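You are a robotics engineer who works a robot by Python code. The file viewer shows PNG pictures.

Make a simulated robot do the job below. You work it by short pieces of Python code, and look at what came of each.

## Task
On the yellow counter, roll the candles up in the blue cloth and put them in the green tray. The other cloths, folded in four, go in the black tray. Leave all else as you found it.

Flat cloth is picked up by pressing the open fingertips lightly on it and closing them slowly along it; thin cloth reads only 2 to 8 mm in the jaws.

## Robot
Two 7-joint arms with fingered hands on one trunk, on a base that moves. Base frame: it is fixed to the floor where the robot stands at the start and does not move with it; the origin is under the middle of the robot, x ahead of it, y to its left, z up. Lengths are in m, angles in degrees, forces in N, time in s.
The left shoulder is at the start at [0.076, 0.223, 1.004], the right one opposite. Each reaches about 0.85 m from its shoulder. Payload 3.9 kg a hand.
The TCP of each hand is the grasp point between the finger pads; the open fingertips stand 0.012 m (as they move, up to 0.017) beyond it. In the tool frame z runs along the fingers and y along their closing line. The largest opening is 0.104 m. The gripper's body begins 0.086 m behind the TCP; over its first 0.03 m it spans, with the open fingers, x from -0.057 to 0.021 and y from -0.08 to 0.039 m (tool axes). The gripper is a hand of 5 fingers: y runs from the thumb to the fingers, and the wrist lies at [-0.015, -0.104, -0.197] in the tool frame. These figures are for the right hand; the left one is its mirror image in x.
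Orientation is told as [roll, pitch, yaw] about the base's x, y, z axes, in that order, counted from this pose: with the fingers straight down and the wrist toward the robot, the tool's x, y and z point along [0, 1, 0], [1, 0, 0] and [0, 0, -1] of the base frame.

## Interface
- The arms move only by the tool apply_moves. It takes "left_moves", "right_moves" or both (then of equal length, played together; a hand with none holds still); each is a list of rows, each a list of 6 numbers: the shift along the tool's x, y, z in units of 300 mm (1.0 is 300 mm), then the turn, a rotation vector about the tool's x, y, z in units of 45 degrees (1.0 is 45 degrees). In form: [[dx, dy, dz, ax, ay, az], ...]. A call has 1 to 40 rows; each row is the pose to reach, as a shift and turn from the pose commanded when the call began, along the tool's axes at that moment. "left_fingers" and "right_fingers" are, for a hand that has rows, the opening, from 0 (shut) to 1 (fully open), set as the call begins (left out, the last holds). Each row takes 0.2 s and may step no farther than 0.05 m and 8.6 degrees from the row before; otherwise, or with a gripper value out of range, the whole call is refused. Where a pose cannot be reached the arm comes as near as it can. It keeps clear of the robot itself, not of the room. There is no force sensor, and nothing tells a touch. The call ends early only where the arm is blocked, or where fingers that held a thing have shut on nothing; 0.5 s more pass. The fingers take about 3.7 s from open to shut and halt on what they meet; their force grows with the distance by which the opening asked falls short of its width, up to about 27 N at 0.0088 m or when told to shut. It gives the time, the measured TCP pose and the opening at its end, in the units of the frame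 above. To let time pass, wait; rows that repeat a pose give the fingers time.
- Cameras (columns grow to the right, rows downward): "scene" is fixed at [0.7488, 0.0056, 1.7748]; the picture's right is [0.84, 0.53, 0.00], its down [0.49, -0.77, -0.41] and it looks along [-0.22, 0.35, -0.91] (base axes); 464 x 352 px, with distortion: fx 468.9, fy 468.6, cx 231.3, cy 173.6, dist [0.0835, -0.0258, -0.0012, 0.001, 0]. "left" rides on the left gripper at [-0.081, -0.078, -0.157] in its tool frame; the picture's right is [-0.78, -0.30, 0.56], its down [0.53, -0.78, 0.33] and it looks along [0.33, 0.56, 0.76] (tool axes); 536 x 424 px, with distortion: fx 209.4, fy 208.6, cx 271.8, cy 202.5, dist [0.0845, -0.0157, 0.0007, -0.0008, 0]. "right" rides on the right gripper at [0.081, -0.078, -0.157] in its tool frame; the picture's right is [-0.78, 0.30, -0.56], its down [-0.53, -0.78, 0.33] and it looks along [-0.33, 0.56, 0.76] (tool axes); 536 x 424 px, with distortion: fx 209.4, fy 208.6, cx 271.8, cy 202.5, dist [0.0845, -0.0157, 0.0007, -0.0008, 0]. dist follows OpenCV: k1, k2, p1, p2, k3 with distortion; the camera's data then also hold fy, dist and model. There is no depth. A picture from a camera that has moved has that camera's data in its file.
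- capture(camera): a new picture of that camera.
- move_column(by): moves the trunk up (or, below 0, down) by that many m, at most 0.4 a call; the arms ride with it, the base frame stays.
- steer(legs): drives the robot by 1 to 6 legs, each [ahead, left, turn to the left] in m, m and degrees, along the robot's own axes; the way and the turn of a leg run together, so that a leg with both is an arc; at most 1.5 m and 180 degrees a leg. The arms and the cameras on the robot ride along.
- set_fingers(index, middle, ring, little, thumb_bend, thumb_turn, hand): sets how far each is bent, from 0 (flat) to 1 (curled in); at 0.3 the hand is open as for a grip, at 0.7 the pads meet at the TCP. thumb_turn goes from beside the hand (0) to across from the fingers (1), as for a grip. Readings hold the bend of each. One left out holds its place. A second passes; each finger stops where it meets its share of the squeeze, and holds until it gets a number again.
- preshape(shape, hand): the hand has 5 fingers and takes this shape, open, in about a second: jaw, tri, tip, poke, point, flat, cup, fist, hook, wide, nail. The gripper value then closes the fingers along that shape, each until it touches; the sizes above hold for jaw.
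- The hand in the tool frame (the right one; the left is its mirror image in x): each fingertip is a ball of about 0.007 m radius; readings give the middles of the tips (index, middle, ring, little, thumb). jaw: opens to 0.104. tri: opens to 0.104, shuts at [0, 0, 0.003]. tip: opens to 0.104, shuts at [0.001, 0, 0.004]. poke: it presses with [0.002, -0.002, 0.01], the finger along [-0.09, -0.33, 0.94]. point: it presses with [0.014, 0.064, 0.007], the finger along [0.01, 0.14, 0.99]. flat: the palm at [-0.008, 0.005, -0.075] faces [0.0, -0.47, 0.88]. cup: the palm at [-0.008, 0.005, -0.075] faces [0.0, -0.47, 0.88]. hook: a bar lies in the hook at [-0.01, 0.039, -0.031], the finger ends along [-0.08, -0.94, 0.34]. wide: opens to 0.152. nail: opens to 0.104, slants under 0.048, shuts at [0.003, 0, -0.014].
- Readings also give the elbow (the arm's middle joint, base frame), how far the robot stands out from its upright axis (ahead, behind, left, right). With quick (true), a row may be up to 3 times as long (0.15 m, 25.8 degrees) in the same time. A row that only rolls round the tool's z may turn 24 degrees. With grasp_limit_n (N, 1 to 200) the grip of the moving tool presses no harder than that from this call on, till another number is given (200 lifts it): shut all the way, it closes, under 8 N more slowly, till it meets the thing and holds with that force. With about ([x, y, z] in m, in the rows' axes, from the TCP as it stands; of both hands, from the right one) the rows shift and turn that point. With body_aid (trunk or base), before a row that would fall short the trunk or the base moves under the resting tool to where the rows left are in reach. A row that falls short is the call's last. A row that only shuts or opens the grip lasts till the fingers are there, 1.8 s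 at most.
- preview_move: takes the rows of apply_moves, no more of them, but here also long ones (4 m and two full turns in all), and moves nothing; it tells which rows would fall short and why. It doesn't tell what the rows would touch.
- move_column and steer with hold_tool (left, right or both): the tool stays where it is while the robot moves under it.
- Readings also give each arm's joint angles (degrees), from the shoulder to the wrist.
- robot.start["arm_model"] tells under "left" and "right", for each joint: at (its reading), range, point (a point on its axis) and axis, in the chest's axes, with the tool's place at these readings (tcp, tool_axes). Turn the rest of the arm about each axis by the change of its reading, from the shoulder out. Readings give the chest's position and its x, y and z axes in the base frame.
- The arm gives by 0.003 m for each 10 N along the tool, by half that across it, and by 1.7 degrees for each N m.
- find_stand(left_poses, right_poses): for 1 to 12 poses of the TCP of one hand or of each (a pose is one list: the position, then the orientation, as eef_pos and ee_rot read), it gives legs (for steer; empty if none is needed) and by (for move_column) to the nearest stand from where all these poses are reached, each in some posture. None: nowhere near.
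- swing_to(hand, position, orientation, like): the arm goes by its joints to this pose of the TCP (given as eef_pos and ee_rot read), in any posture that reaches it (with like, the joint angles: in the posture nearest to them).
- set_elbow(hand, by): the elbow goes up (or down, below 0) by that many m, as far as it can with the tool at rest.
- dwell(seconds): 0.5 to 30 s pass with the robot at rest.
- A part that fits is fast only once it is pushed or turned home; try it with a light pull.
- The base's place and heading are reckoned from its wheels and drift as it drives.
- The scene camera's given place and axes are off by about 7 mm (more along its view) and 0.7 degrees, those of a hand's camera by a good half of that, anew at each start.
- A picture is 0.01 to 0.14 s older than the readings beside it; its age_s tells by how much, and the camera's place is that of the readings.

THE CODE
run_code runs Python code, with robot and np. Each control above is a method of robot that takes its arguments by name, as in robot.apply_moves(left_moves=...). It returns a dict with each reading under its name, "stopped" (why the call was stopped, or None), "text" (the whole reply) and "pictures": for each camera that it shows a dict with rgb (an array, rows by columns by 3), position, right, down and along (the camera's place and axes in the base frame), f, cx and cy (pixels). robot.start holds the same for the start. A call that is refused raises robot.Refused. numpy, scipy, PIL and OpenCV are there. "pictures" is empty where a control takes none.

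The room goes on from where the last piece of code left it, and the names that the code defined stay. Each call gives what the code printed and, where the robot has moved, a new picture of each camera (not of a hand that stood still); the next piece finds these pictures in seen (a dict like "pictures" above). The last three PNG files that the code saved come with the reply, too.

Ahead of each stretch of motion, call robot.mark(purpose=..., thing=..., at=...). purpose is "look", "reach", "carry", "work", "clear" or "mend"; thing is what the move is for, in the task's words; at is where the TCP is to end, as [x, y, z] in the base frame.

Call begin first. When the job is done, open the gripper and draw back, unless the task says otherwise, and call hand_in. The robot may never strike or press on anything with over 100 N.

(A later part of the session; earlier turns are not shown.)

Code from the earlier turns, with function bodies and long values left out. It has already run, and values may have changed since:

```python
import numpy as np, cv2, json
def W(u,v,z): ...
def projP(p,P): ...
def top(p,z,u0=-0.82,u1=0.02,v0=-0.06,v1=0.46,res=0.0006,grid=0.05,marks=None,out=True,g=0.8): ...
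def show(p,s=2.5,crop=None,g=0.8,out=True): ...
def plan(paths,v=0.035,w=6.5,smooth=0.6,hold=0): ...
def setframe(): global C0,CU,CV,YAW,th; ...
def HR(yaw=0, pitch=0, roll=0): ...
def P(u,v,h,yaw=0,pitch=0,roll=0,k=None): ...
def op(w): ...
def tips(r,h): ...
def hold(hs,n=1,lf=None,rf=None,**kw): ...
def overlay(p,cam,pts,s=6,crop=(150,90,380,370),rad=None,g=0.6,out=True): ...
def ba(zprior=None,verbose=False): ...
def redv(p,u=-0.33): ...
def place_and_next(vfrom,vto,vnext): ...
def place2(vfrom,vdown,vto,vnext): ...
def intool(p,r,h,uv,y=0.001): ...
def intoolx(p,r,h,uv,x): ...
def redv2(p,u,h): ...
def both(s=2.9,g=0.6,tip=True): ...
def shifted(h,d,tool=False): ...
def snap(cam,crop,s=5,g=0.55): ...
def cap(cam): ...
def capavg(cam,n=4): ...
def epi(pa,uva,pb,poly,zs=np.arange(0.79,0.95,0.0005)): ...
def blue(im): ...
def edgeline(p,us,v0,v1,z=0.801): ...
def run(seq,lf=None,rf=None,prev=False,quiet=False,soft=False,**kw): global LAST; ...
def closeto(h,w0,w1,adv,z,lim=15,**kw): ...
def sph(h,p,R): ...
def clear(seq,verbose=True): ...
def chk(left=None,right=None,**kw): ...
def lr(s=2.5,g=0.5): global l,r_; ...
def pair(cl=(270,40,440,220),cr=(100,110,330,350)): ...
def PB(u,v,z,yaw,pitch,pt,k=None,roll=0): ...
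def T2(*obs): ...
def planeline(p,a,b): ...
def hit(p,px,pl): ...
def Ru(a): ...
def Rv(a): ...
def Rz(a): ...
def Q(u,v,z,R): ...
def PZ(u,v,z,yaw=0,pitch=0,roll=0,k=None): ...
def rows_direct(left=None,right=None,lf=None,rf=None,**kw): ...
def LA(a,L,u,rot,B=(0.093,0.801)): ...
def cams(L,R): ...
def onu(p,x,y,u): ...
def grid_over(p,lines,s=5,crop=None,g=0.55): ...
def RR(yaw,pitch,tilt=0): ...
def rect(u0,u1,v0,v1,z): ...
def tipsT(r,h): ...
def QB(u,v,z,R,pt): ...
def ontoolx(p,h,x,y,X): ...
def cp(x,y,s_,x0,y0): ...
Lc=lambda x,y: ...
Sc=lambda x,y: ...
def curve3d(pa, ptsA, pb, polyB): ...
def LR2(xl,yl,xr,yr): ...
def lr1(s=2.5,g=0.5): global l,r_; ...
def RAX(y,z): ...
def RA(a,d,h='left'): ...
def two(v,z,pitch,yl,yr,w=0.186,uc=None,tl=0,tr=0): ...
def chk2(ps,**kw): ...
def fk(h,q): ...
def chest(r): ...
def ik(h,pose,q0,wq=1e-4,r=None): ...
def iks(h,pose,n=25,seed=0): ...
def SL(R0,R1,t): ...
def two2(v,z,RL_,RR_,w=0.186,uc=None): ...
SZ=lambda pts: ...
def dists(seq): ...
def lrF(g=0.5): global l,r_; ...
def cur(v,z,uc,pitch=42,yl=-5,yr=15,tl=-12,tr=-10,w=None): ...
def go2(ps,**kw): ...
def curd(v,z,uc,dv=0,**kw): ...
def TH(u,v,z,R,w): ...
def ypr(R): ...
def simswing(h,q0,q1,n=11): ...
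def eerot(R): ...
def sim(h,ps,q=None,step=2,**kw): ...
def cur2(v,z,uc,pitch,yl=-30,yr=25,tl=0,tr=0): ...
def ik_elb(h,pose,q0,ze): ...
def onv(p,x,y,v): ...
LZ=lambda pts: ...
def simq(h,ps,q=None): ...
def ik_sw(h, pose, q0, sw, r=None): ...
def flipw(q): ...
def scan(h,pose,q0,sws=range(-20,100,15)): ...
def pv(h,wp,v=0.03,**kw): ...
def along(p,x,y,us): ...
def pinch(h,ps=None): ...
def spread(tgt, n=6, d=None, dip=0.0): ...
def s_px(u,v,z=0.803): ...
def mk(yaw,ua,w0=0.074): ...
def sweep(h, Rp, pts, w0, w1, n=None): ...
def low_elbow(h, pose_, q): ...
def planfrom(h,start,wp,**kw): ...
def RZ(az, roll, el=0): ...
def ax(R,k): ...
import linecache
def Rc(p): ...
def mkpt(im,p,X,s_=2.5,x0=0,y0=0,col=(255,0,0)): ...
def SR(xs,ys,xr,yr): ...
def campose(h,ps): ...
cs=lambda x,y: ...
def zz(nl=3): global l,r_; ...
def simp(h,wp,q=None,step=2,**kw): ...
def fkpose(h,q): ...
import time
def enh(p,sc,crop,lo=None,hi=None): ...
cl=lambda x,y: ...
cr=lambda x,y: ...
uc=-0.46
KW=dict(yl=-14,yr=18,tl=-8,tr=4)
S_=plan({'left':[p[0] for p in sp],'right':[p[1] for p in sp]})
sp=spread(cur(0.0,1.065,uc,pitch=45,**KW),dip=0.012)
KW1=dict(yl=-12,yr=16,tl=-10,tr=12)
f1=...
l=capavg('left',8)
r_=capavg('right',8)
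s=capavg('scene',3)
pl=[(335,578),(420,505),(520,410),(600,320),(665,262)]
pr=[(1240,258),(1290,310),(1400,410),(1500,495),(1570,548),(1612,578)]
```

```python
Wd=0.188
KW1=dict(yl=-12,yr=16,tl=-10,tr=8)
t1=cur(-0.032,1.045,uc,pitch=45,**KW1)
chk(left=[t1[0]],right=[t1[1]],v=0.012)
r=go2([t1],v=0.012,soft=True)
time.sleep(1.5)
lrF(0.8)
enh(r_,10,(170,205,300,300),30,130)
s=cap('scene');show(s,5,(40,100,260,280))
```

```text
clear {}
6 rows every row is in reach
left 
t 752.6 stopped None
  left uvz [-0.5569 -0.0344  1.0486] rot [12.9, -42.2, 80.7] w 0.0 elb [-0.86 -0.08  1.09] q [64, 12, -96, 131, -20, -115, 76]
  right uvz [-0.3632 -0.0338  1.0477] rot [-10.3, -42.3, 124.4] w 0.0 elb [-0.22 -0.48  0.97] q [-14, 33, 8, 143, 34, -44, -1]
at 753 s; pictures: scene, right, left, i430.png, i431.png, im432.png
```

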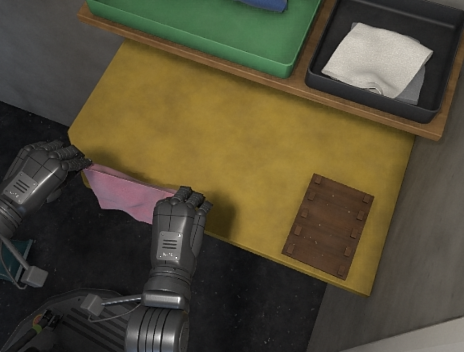

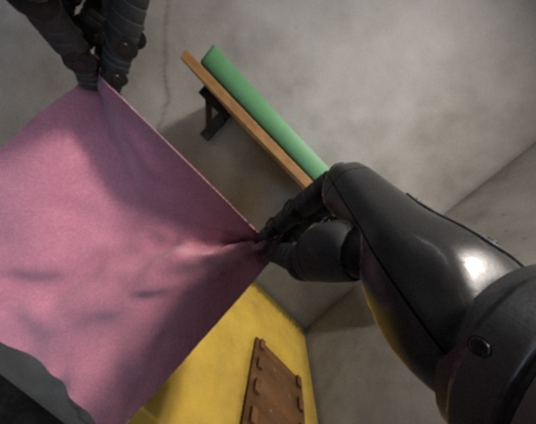

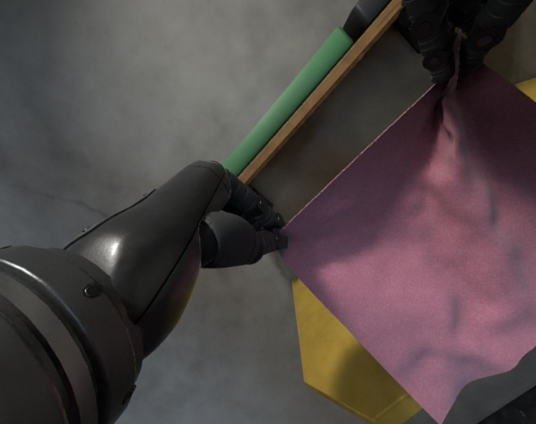

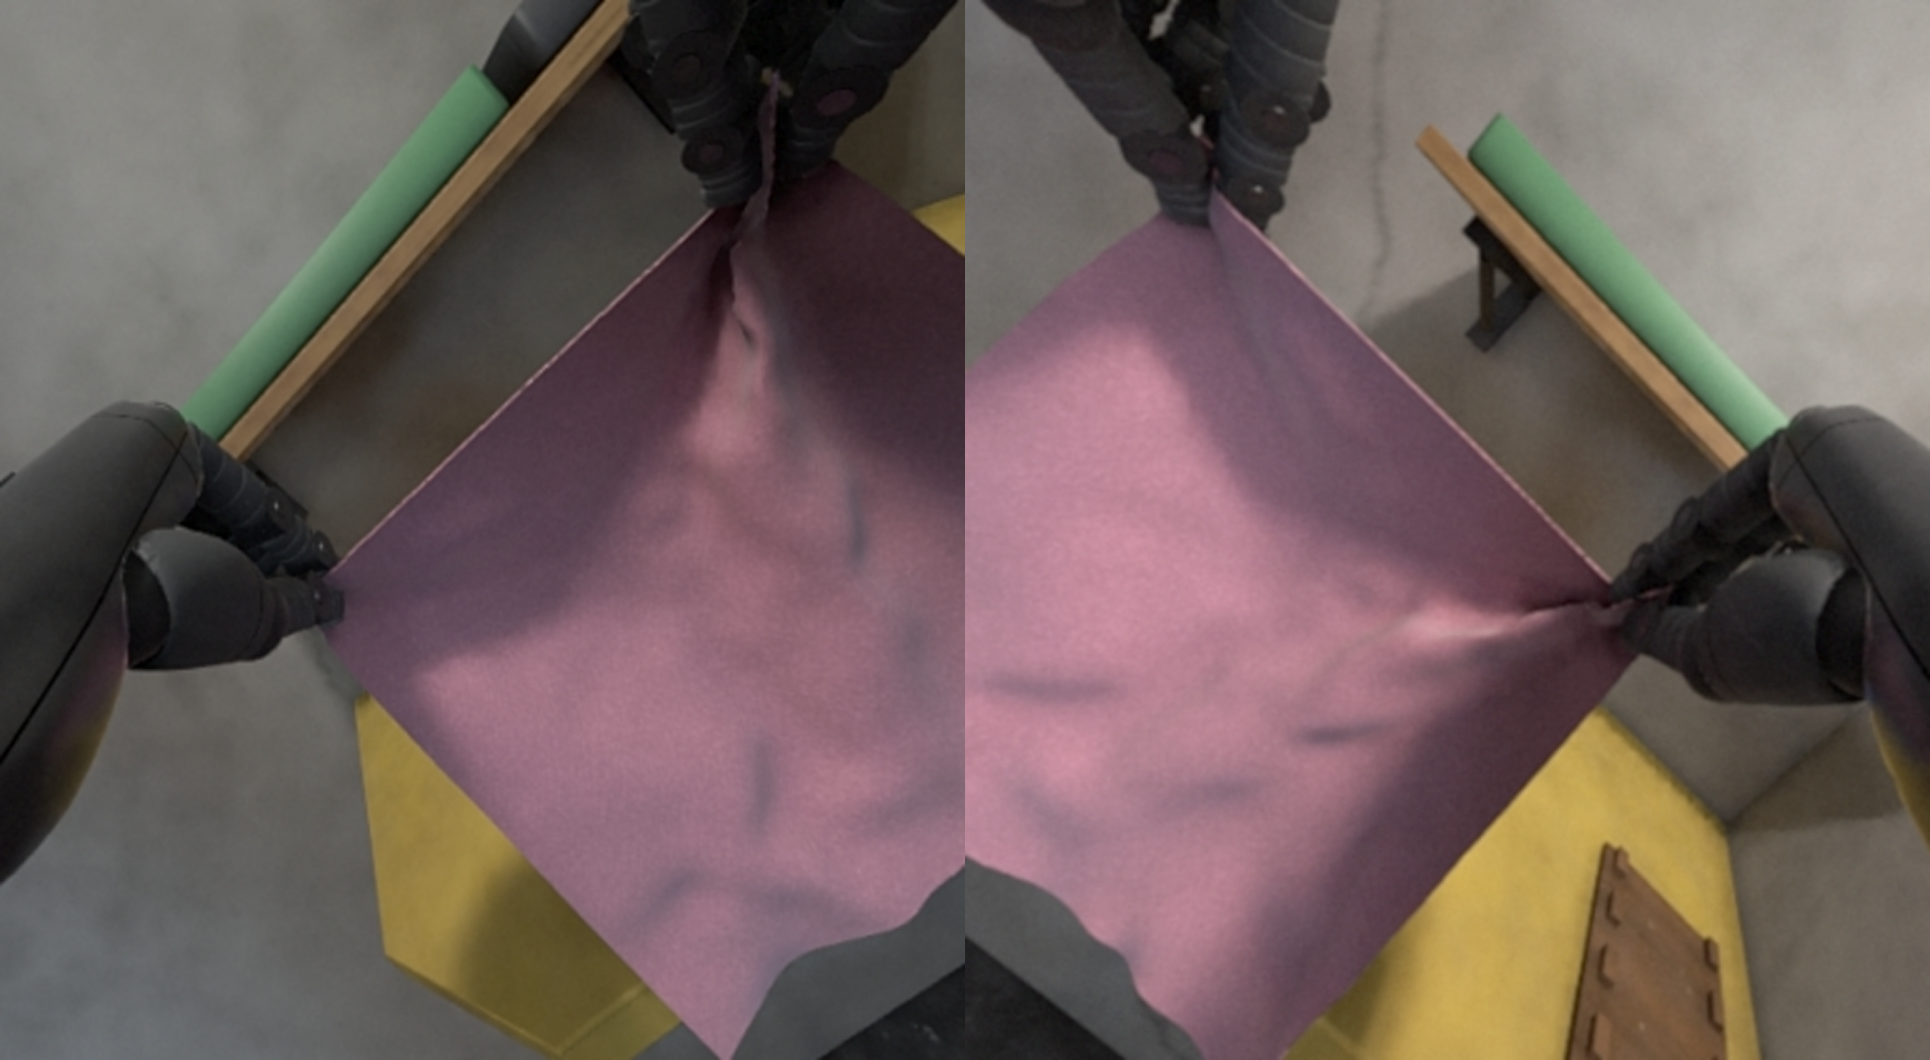

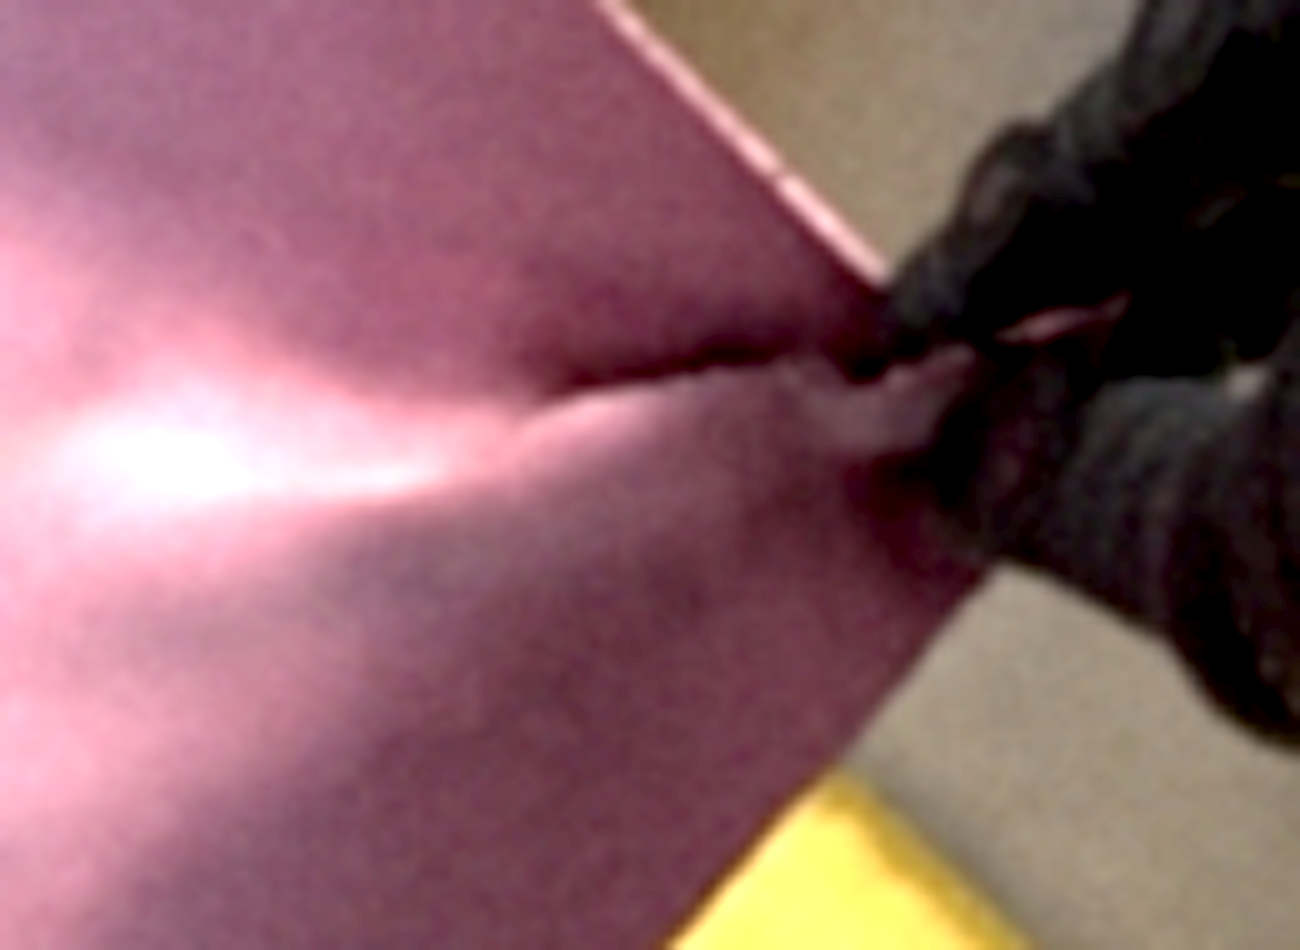

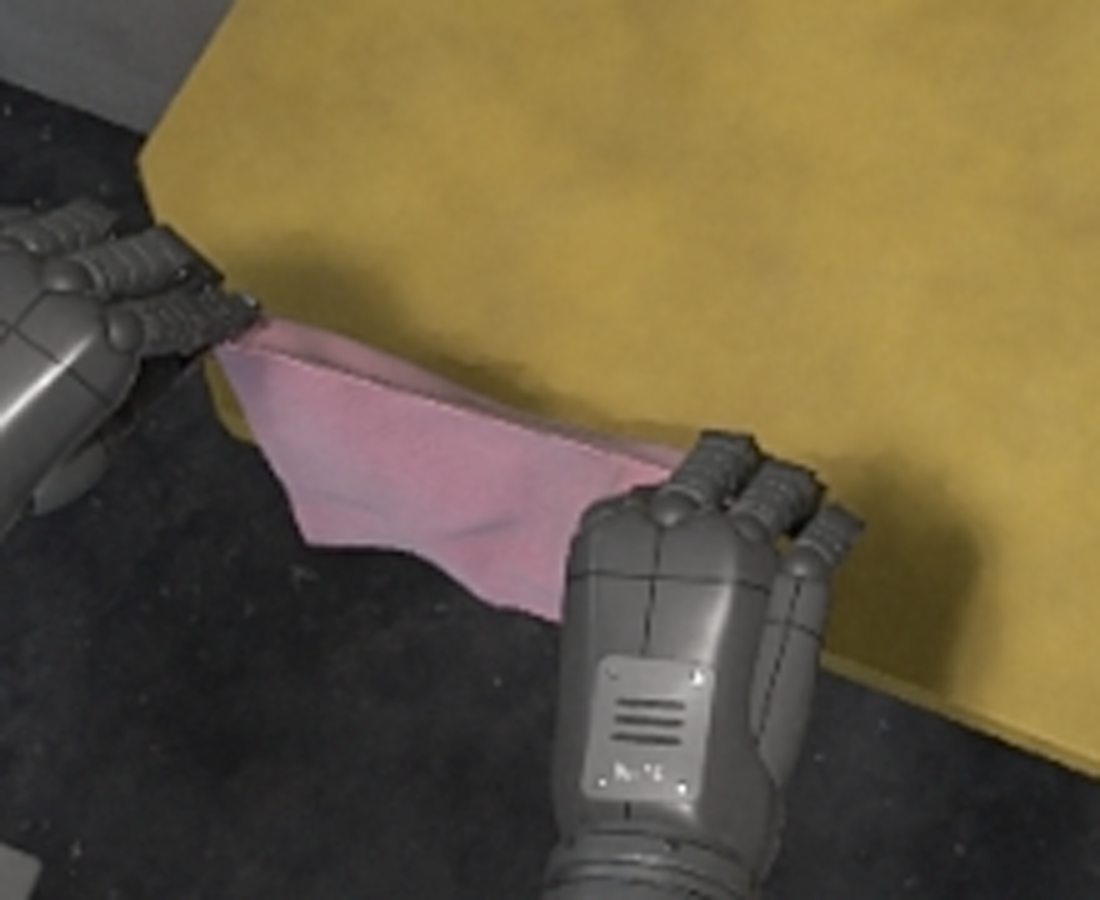

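```python
print('BL',T2((l,*cp(727,1058,2.5,150,0)),(s,*cp(305,543,5,40,100))))
Wd=0.184
f1=[cur(v,z,uc,pitch=p_,**KW1) for v,z,p_ in[(-0.034,1.0,44),(-0.035,0.955,42),(0,0.908,42),(0.085,0.866,42),(0.163,0.845,42)]]
chk(left=[p[0] for p in f1],right=[p[1] for p in f1],v=0.026)
r=go2(f1,v=0.026,soft=True)
lrF(0.8)
s=cap('scene');top(s,0.803,u0=-0.70,u1=-0.2,v0=-0.08,v1=0.30,res=0.0005)
```

```text
BL (array([-0.5797, -0.0455,  0.8228]), [0.0029, 0.0029])
clear {}
15 rows every row is in reach
left 
t 756.0 stopped None
  left uvz [-0.5548  0.1615  0.8482] rot [12.5, -39.1, 81.1] w 0.0 elb [-0.88 -0.12  1.03] q [50, 14, -90, 79, -30, -64, 92]
  right uvz [-0.3653  0.163   0.8469] rot [-10.0, -39.5, 124.2] w 0.0 elb [-0.25 -0.33  0.96] q [17, 27, -25, 83, 40, -11, -17]
at 757 s; pictures: scene, right, left, i433.png, top434.png
```

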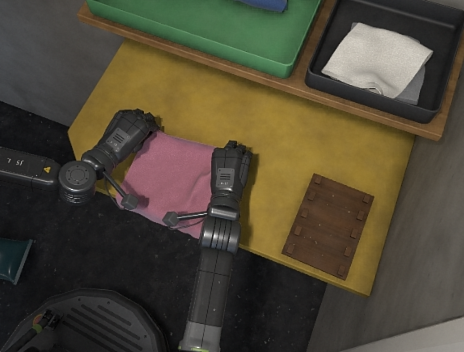

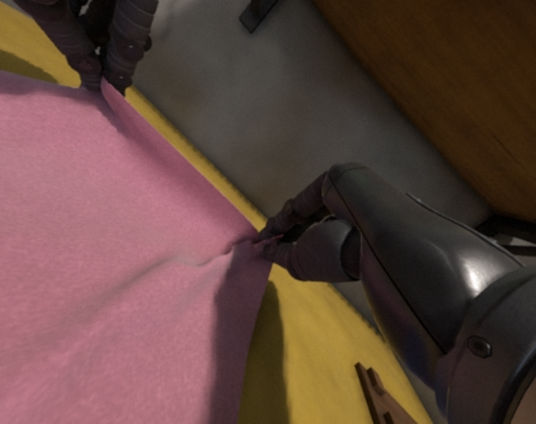

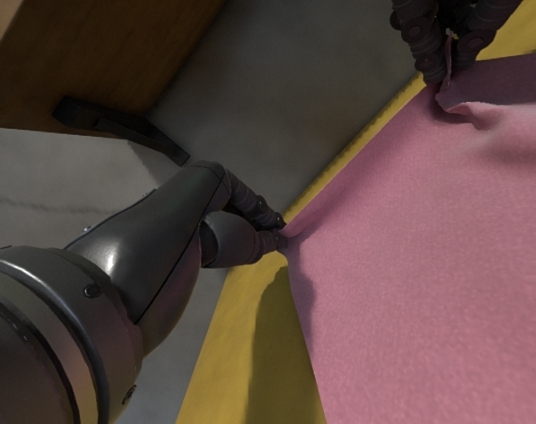

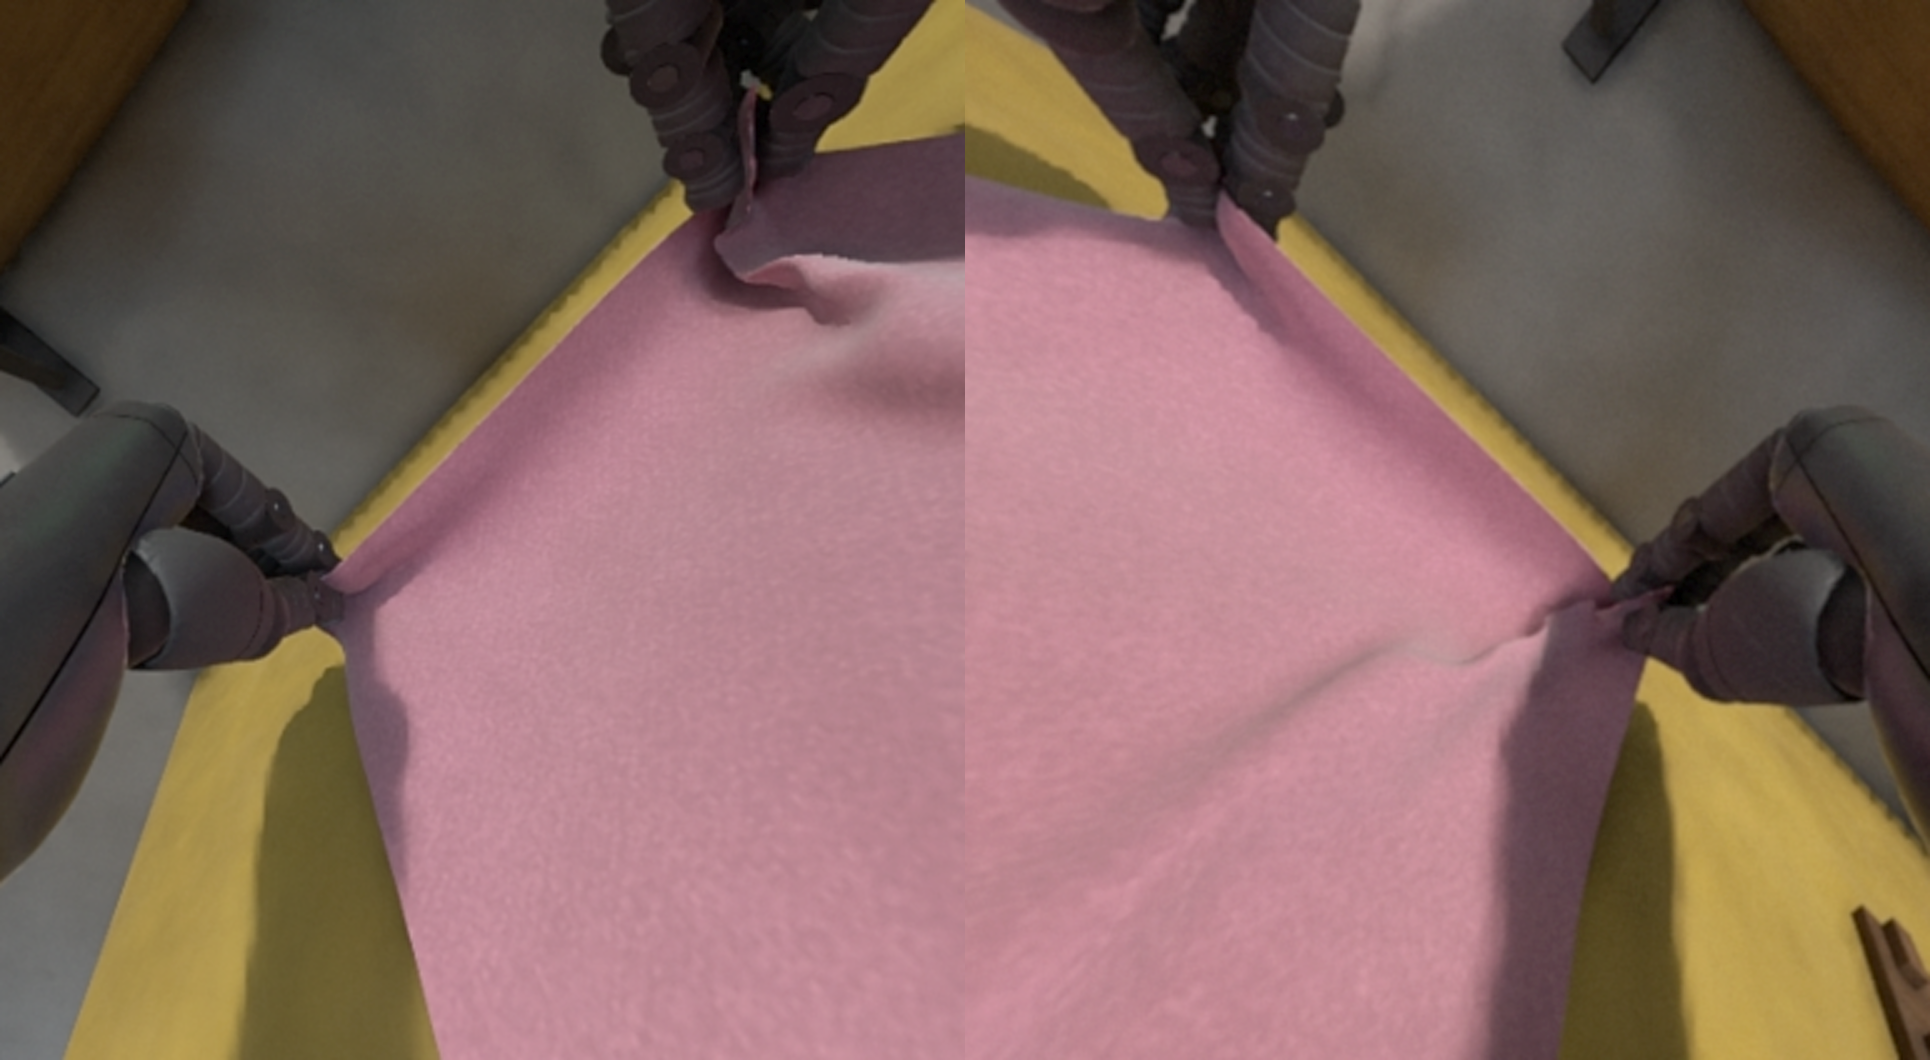

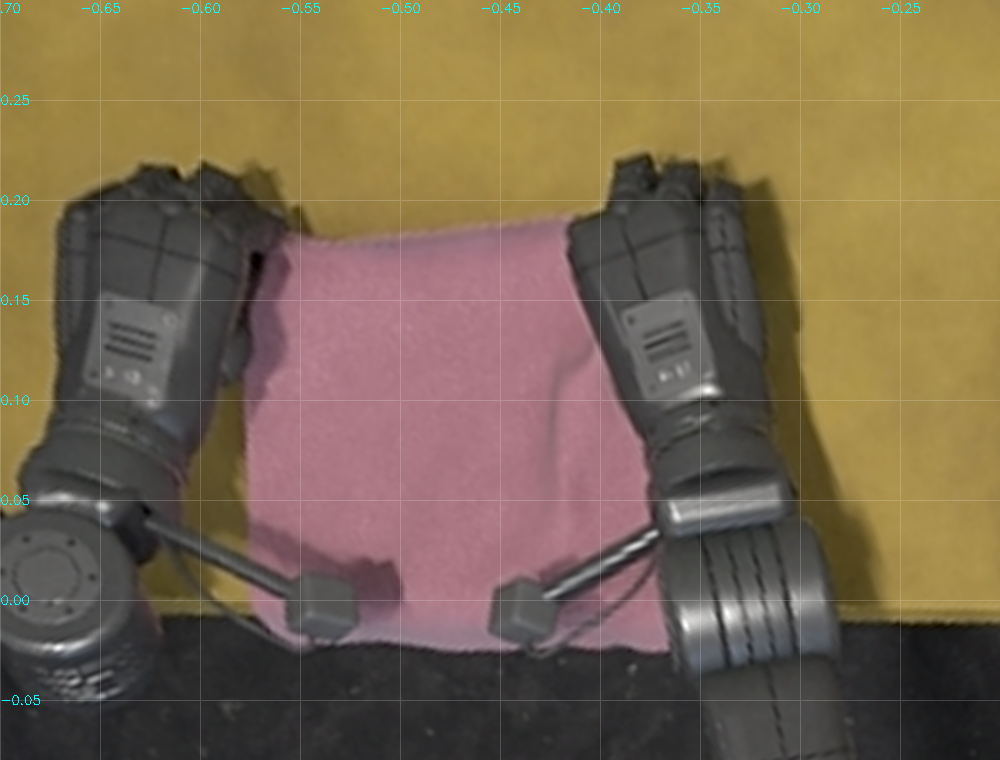

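```python
f2=[curd(v,z,u_,dv=dv,pitch=p_,**KW1) for v,z,u_,dv,p_ in[(0.145,0.875,-0.461,0.001,42),(0.082,0.888,-0.463,0.002,42),(0.02,0.861,-0.465,0.003,44),(-0.006,0.822,-0.466,0.003,46)]]
print(pinch('left',f2[-1][0]),pinch('right',f2[-1][1]))
chk(left=[p[0] for p in f2],right=[p[1] for p in f2],v=0.024)
```

```text
[-0.558  -0.0075  0.822 ] [-0.374  -0.0045  0.822 ]
clear {}
12 rows every row is in reach
left
at 757 s; pictures: scene
```

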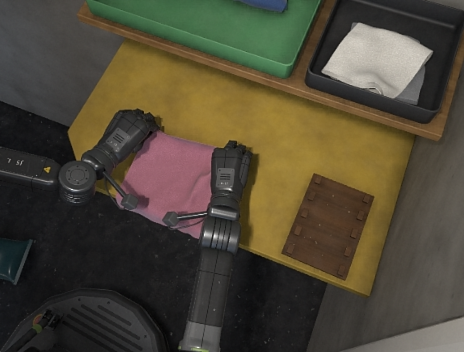

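```python
r=go2(f2,v=0.024,soft=True)
lrF(0.7)
s=capavg('scene',3);top(s,0.803,u0=-0.70,u1=-0.2,v0=-0.08,v1=0.22,res=0.0005)
```

```text
t 760.6 stopped None
  left uvz [-0.5608 -0.0097  0.8253] rot [13.3, -43.0, 80.3] w 0.0 elb [-0.9  -0.18  0.98] q [37, 16, -100, 98, -47, -87, 92]
  right uvz [-0.3713 -0.0059  0.8249] rot [-10.3, -43.2, 124.7] w 0.0 elb [-0.24 -0.5   0.96] q [-16, 31, -14, 106, 32, -1, -14]
at 761 s; pictures: scene, right, left, i435.png, top436.png
```

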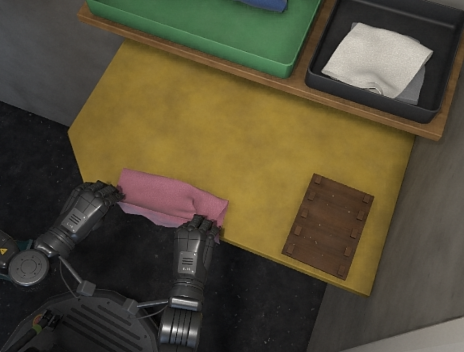

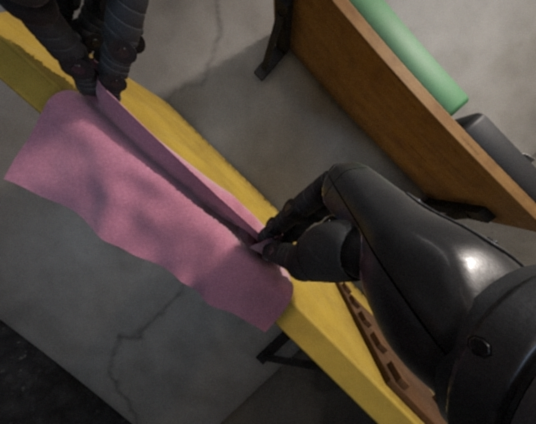

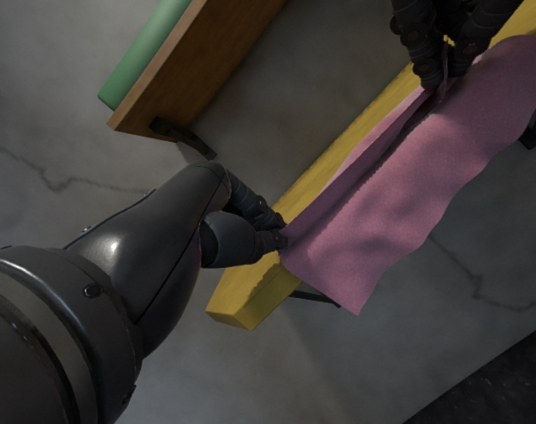

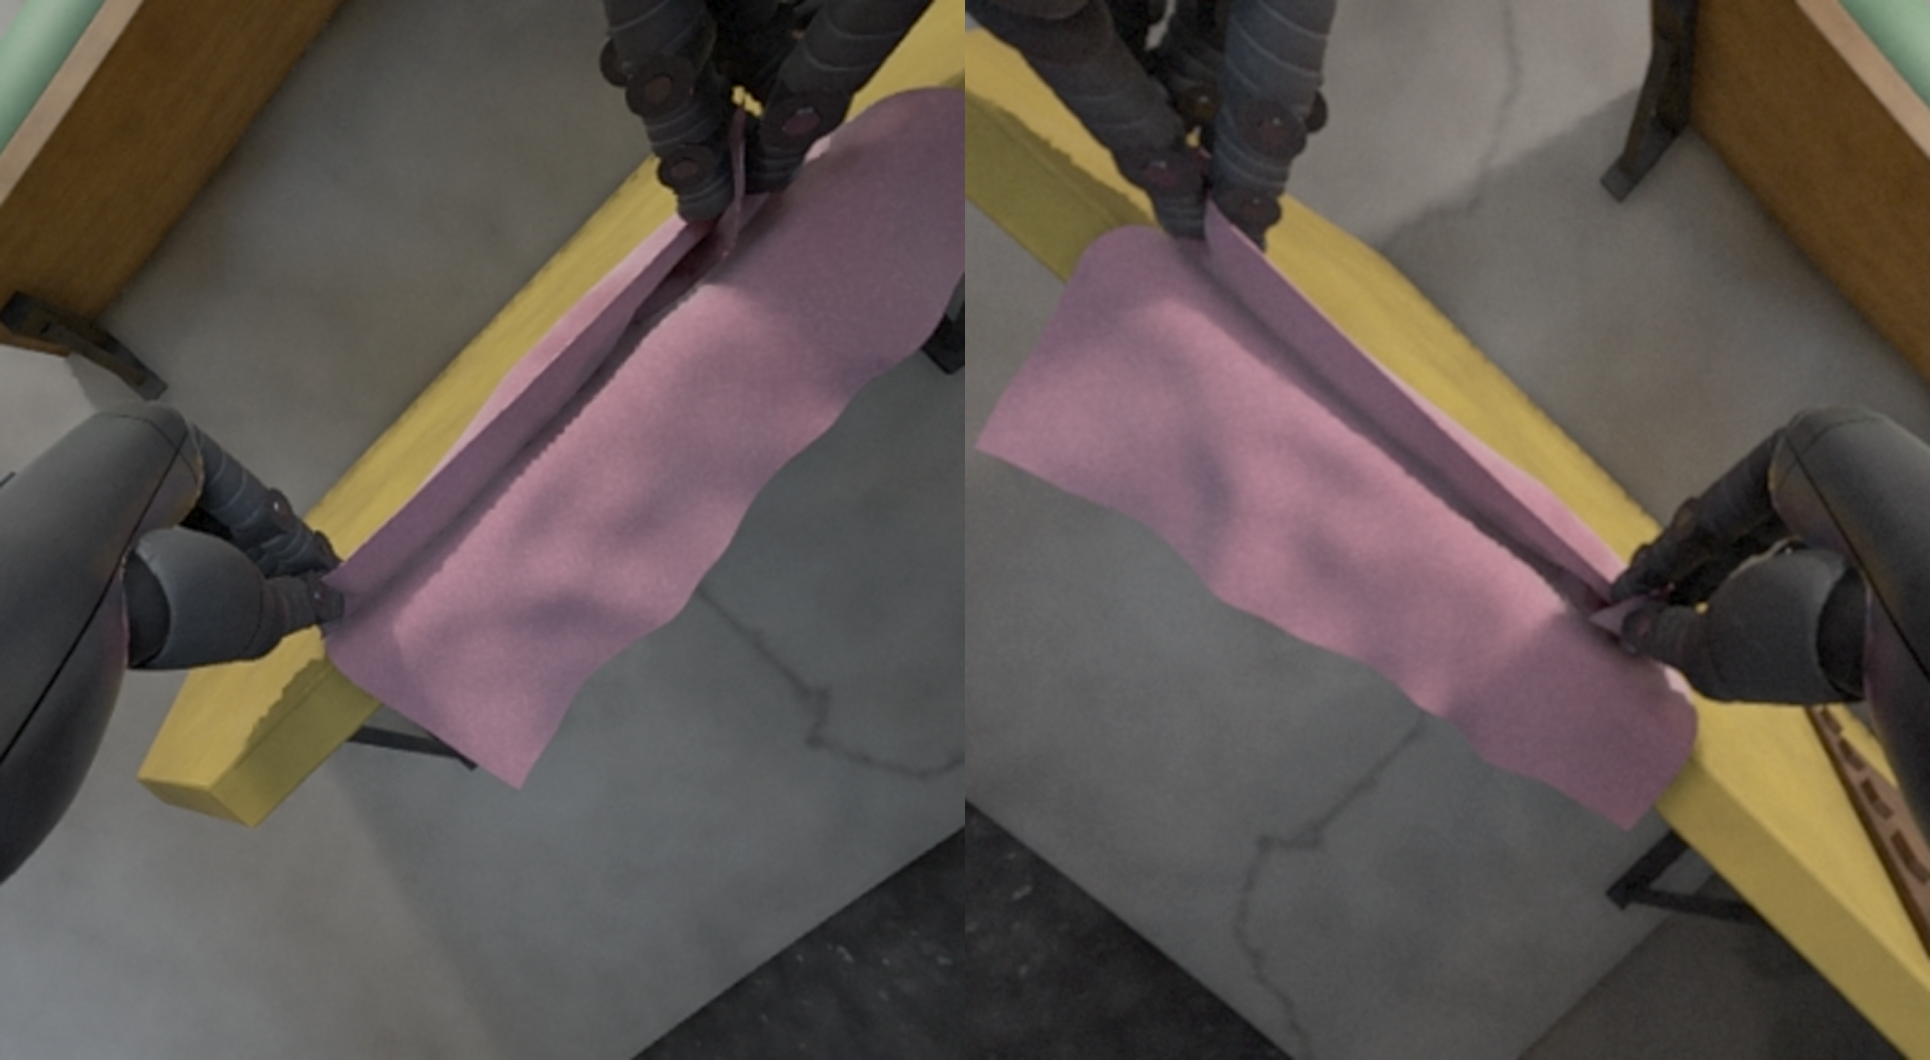

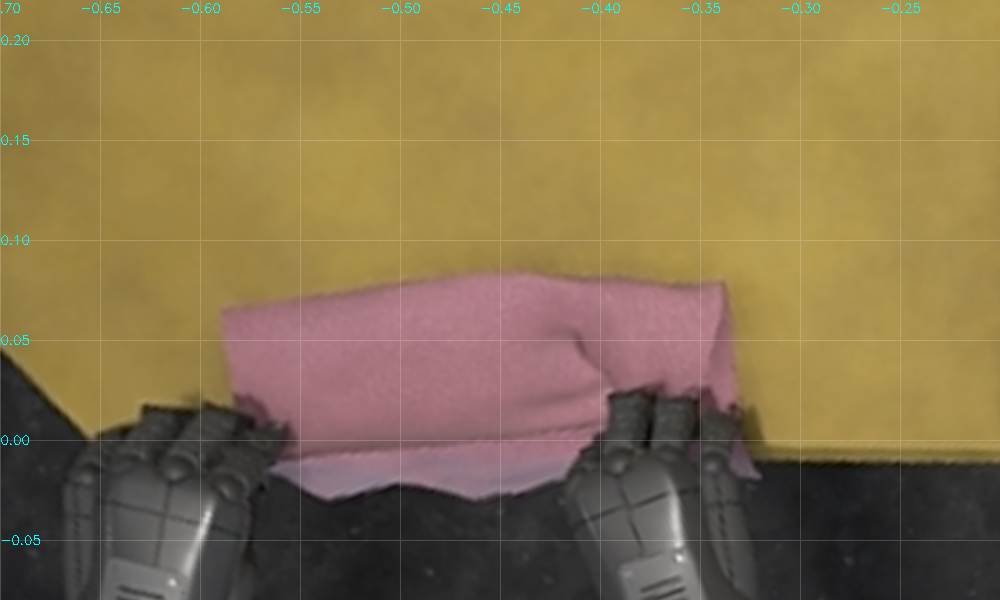

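```python
print('BL',LR2(521,788,977,447)); print('mid',LR2(678,612,1220,597), LR2(920,345,1480,760))
print('BR',T2((r_,*cp(1630-965,830,2.5,0,0)),(s,*np.array(projP(s,np.array([W(-0.321,-0.019,0.803)]))).ravel())))
print('TL',LR2(325,577,1205,205),'TLtip',onv(r_,*cp(1195-965,140,2.5,0,0),-0.02))
print('left hem at edge',LR2(328,652,1110,232))
print(pinch('left'),pinch('right'))
```

```text
BL (array([-0.5586, -0.018 ,  0.7233]), [0.0023, 0.0023])
mid (array([-0.4773, -0.02  ,  0.7366]), [0.0027, 0.0027]) (array([-0.3793, -0.0205,  0.7532]), [0.0035, 0.0035])
BR (array([-0.3232, -0.0115,  0.7633]), [0.0036, 0.0036])
TL (array([-0.5477, -0.0254,  0.83  ]), [0.0025, 0.0025]) TLtip [-0.564  -0.02    0.8378]
left hem at edge (array([-0.5692, -0.0164,  0.805 ]), [0.0053, 0.0053])
[-0.558  -0.0075  0.822 ] [-0.374  -0.0045  0.822 ]
at 761 s; pictures: none, as the robot has not moved
```

```python
robot.mark(purpose='mend',thing='pink cloth (even out the first fold)',at=list(map(float,W(-0.37,-0.002,0.822))))
f1=[curd(v,z,u_,dv=dv,pitch=p_,**KW1) for v,z,u_,dv,p_ in[(0.025,0.855,-0.464,0.0,44),(0.10,0.862,-0.461,-0.008,42),(0.183,0.838,-0.46,-0.014,42)]]
chk(left=[p[0] for p in f1],right=[p[1] for p in f1],v=0.026)
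r=go2(f1,v=0.024,soft=True)
lrF(0.7)
s=capavg('scene',3);top(s,0.803,u0=-0.70,u1=-0.2,v0=-0.08,v1=0.26,res=0.0005)
```

```text
clear {('left', 'counter'): (0.031, 9, 9), ('right', 'counter'): (0.031, 9, 9)}
11 rows every row is in reach
left 
t 764.1 stopped None
  left uvz [-0.5546  0.1874  0.8408] rot [12.5, -39.3, 81.2] w 0.0 elb [-0.86 -0.12  1.03] q [51, 11, -89, 72, -31, -59, 93]
  right uvz [-0.365   0.1748  0.8406] rot [-9.8, -39.6, 123.9] w 0.0 elb [-0.25 -0.32  0.96] q [20, 28, -28, 79, 40, -9, -14]
at 764 s; pictures: scene, right, left, i437.png, top438.png
```

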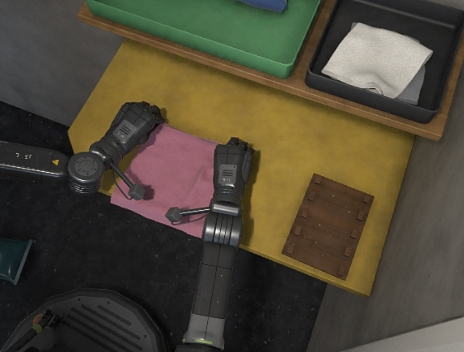

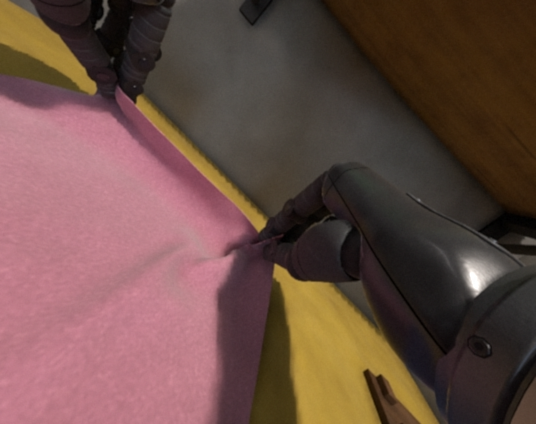

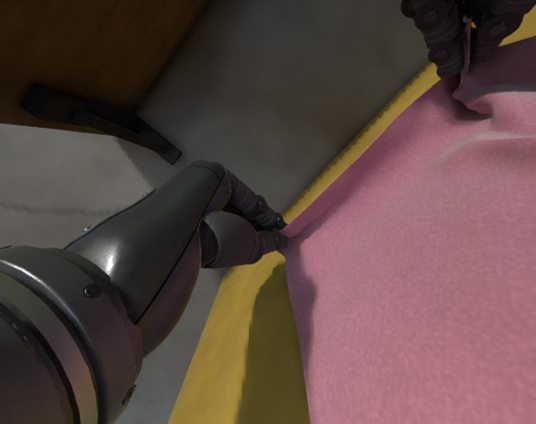

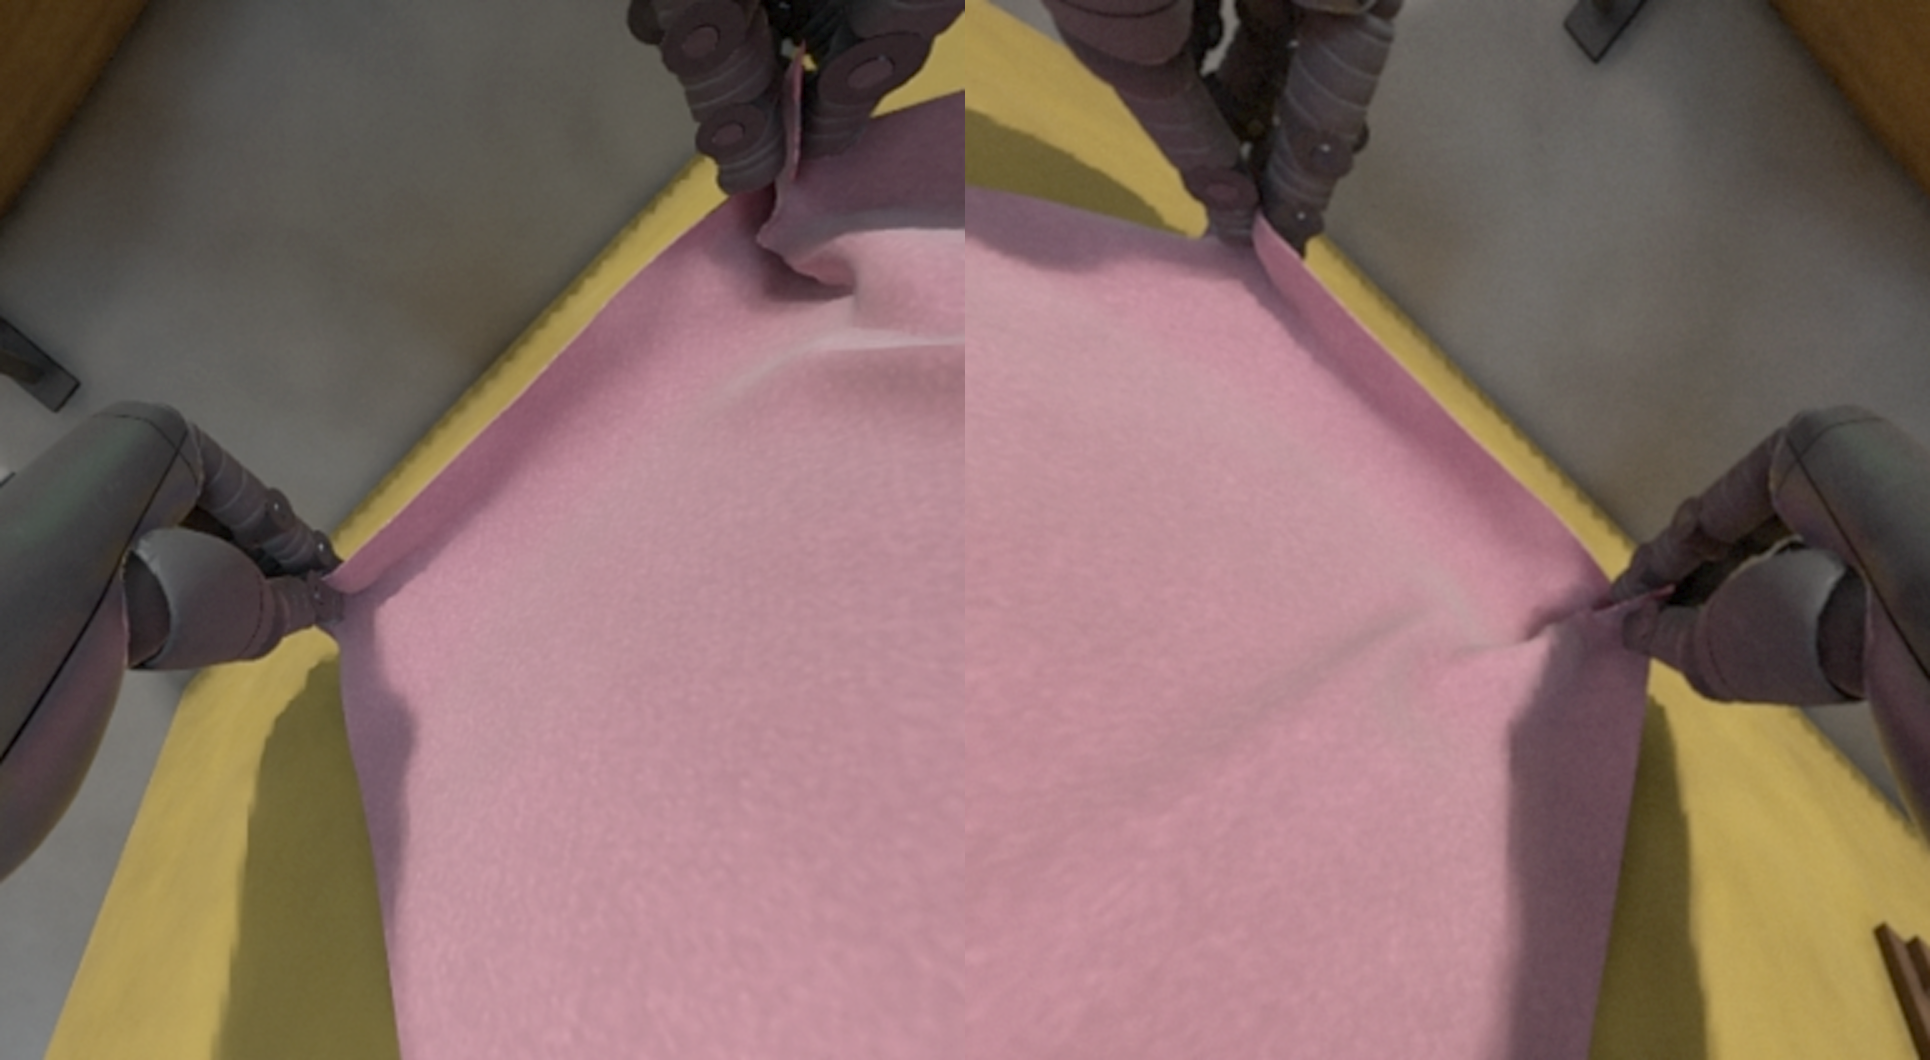

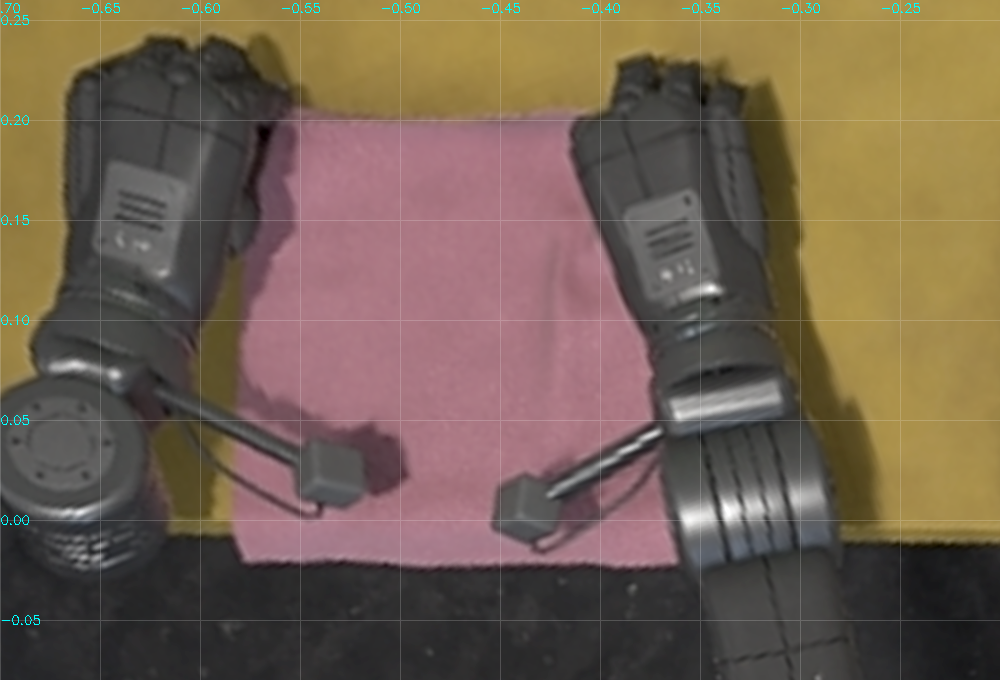

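```python
f2=[curd(v,z,u_,dv=dv,pitch=p_,**KW1) for v,z,u_,dv,p_ in[(0.165,0.862,-0.462,-0.010,42),(0.10,0.876,-0.467,-0.003,42),(0.035,0.856,-0.472,0.004,44),(0.002,0.822,-0.475,0.008,46)]]
chk(left=[p[0] for p in f2],right=[p[1] for p in f2],v=0.022)
r=go2(f2,v=0.022,soft=True)
lrF(0.7)
s=capavg('scene',3);top(s,0.803,u0=-0.70,u1=-0.2,v0=-0.08,v1=0.22,res=0.0005)
```

```text
clear {}
13 rows every row is in reach
left 
t 767.7 stopped None
  left uvz [-0.5691 -0.0042  0.8257] rot [13.1, -42.9, 80.0] w 0.0 elb [-0.91 -0.18  0.98] q [38, 18, -101, 99, -47, -86, 93]
  right uvz [-0.3798  0.0051  0.8244] rot [-10.3, -43.3, 124.7] w 0.0 elb [-0.25 -0.49  0.95] q [-14, 30, -15, 105, 31, -2, -15]
at 768 s; pictures: scene, right, left, i439.png, top440.png
```

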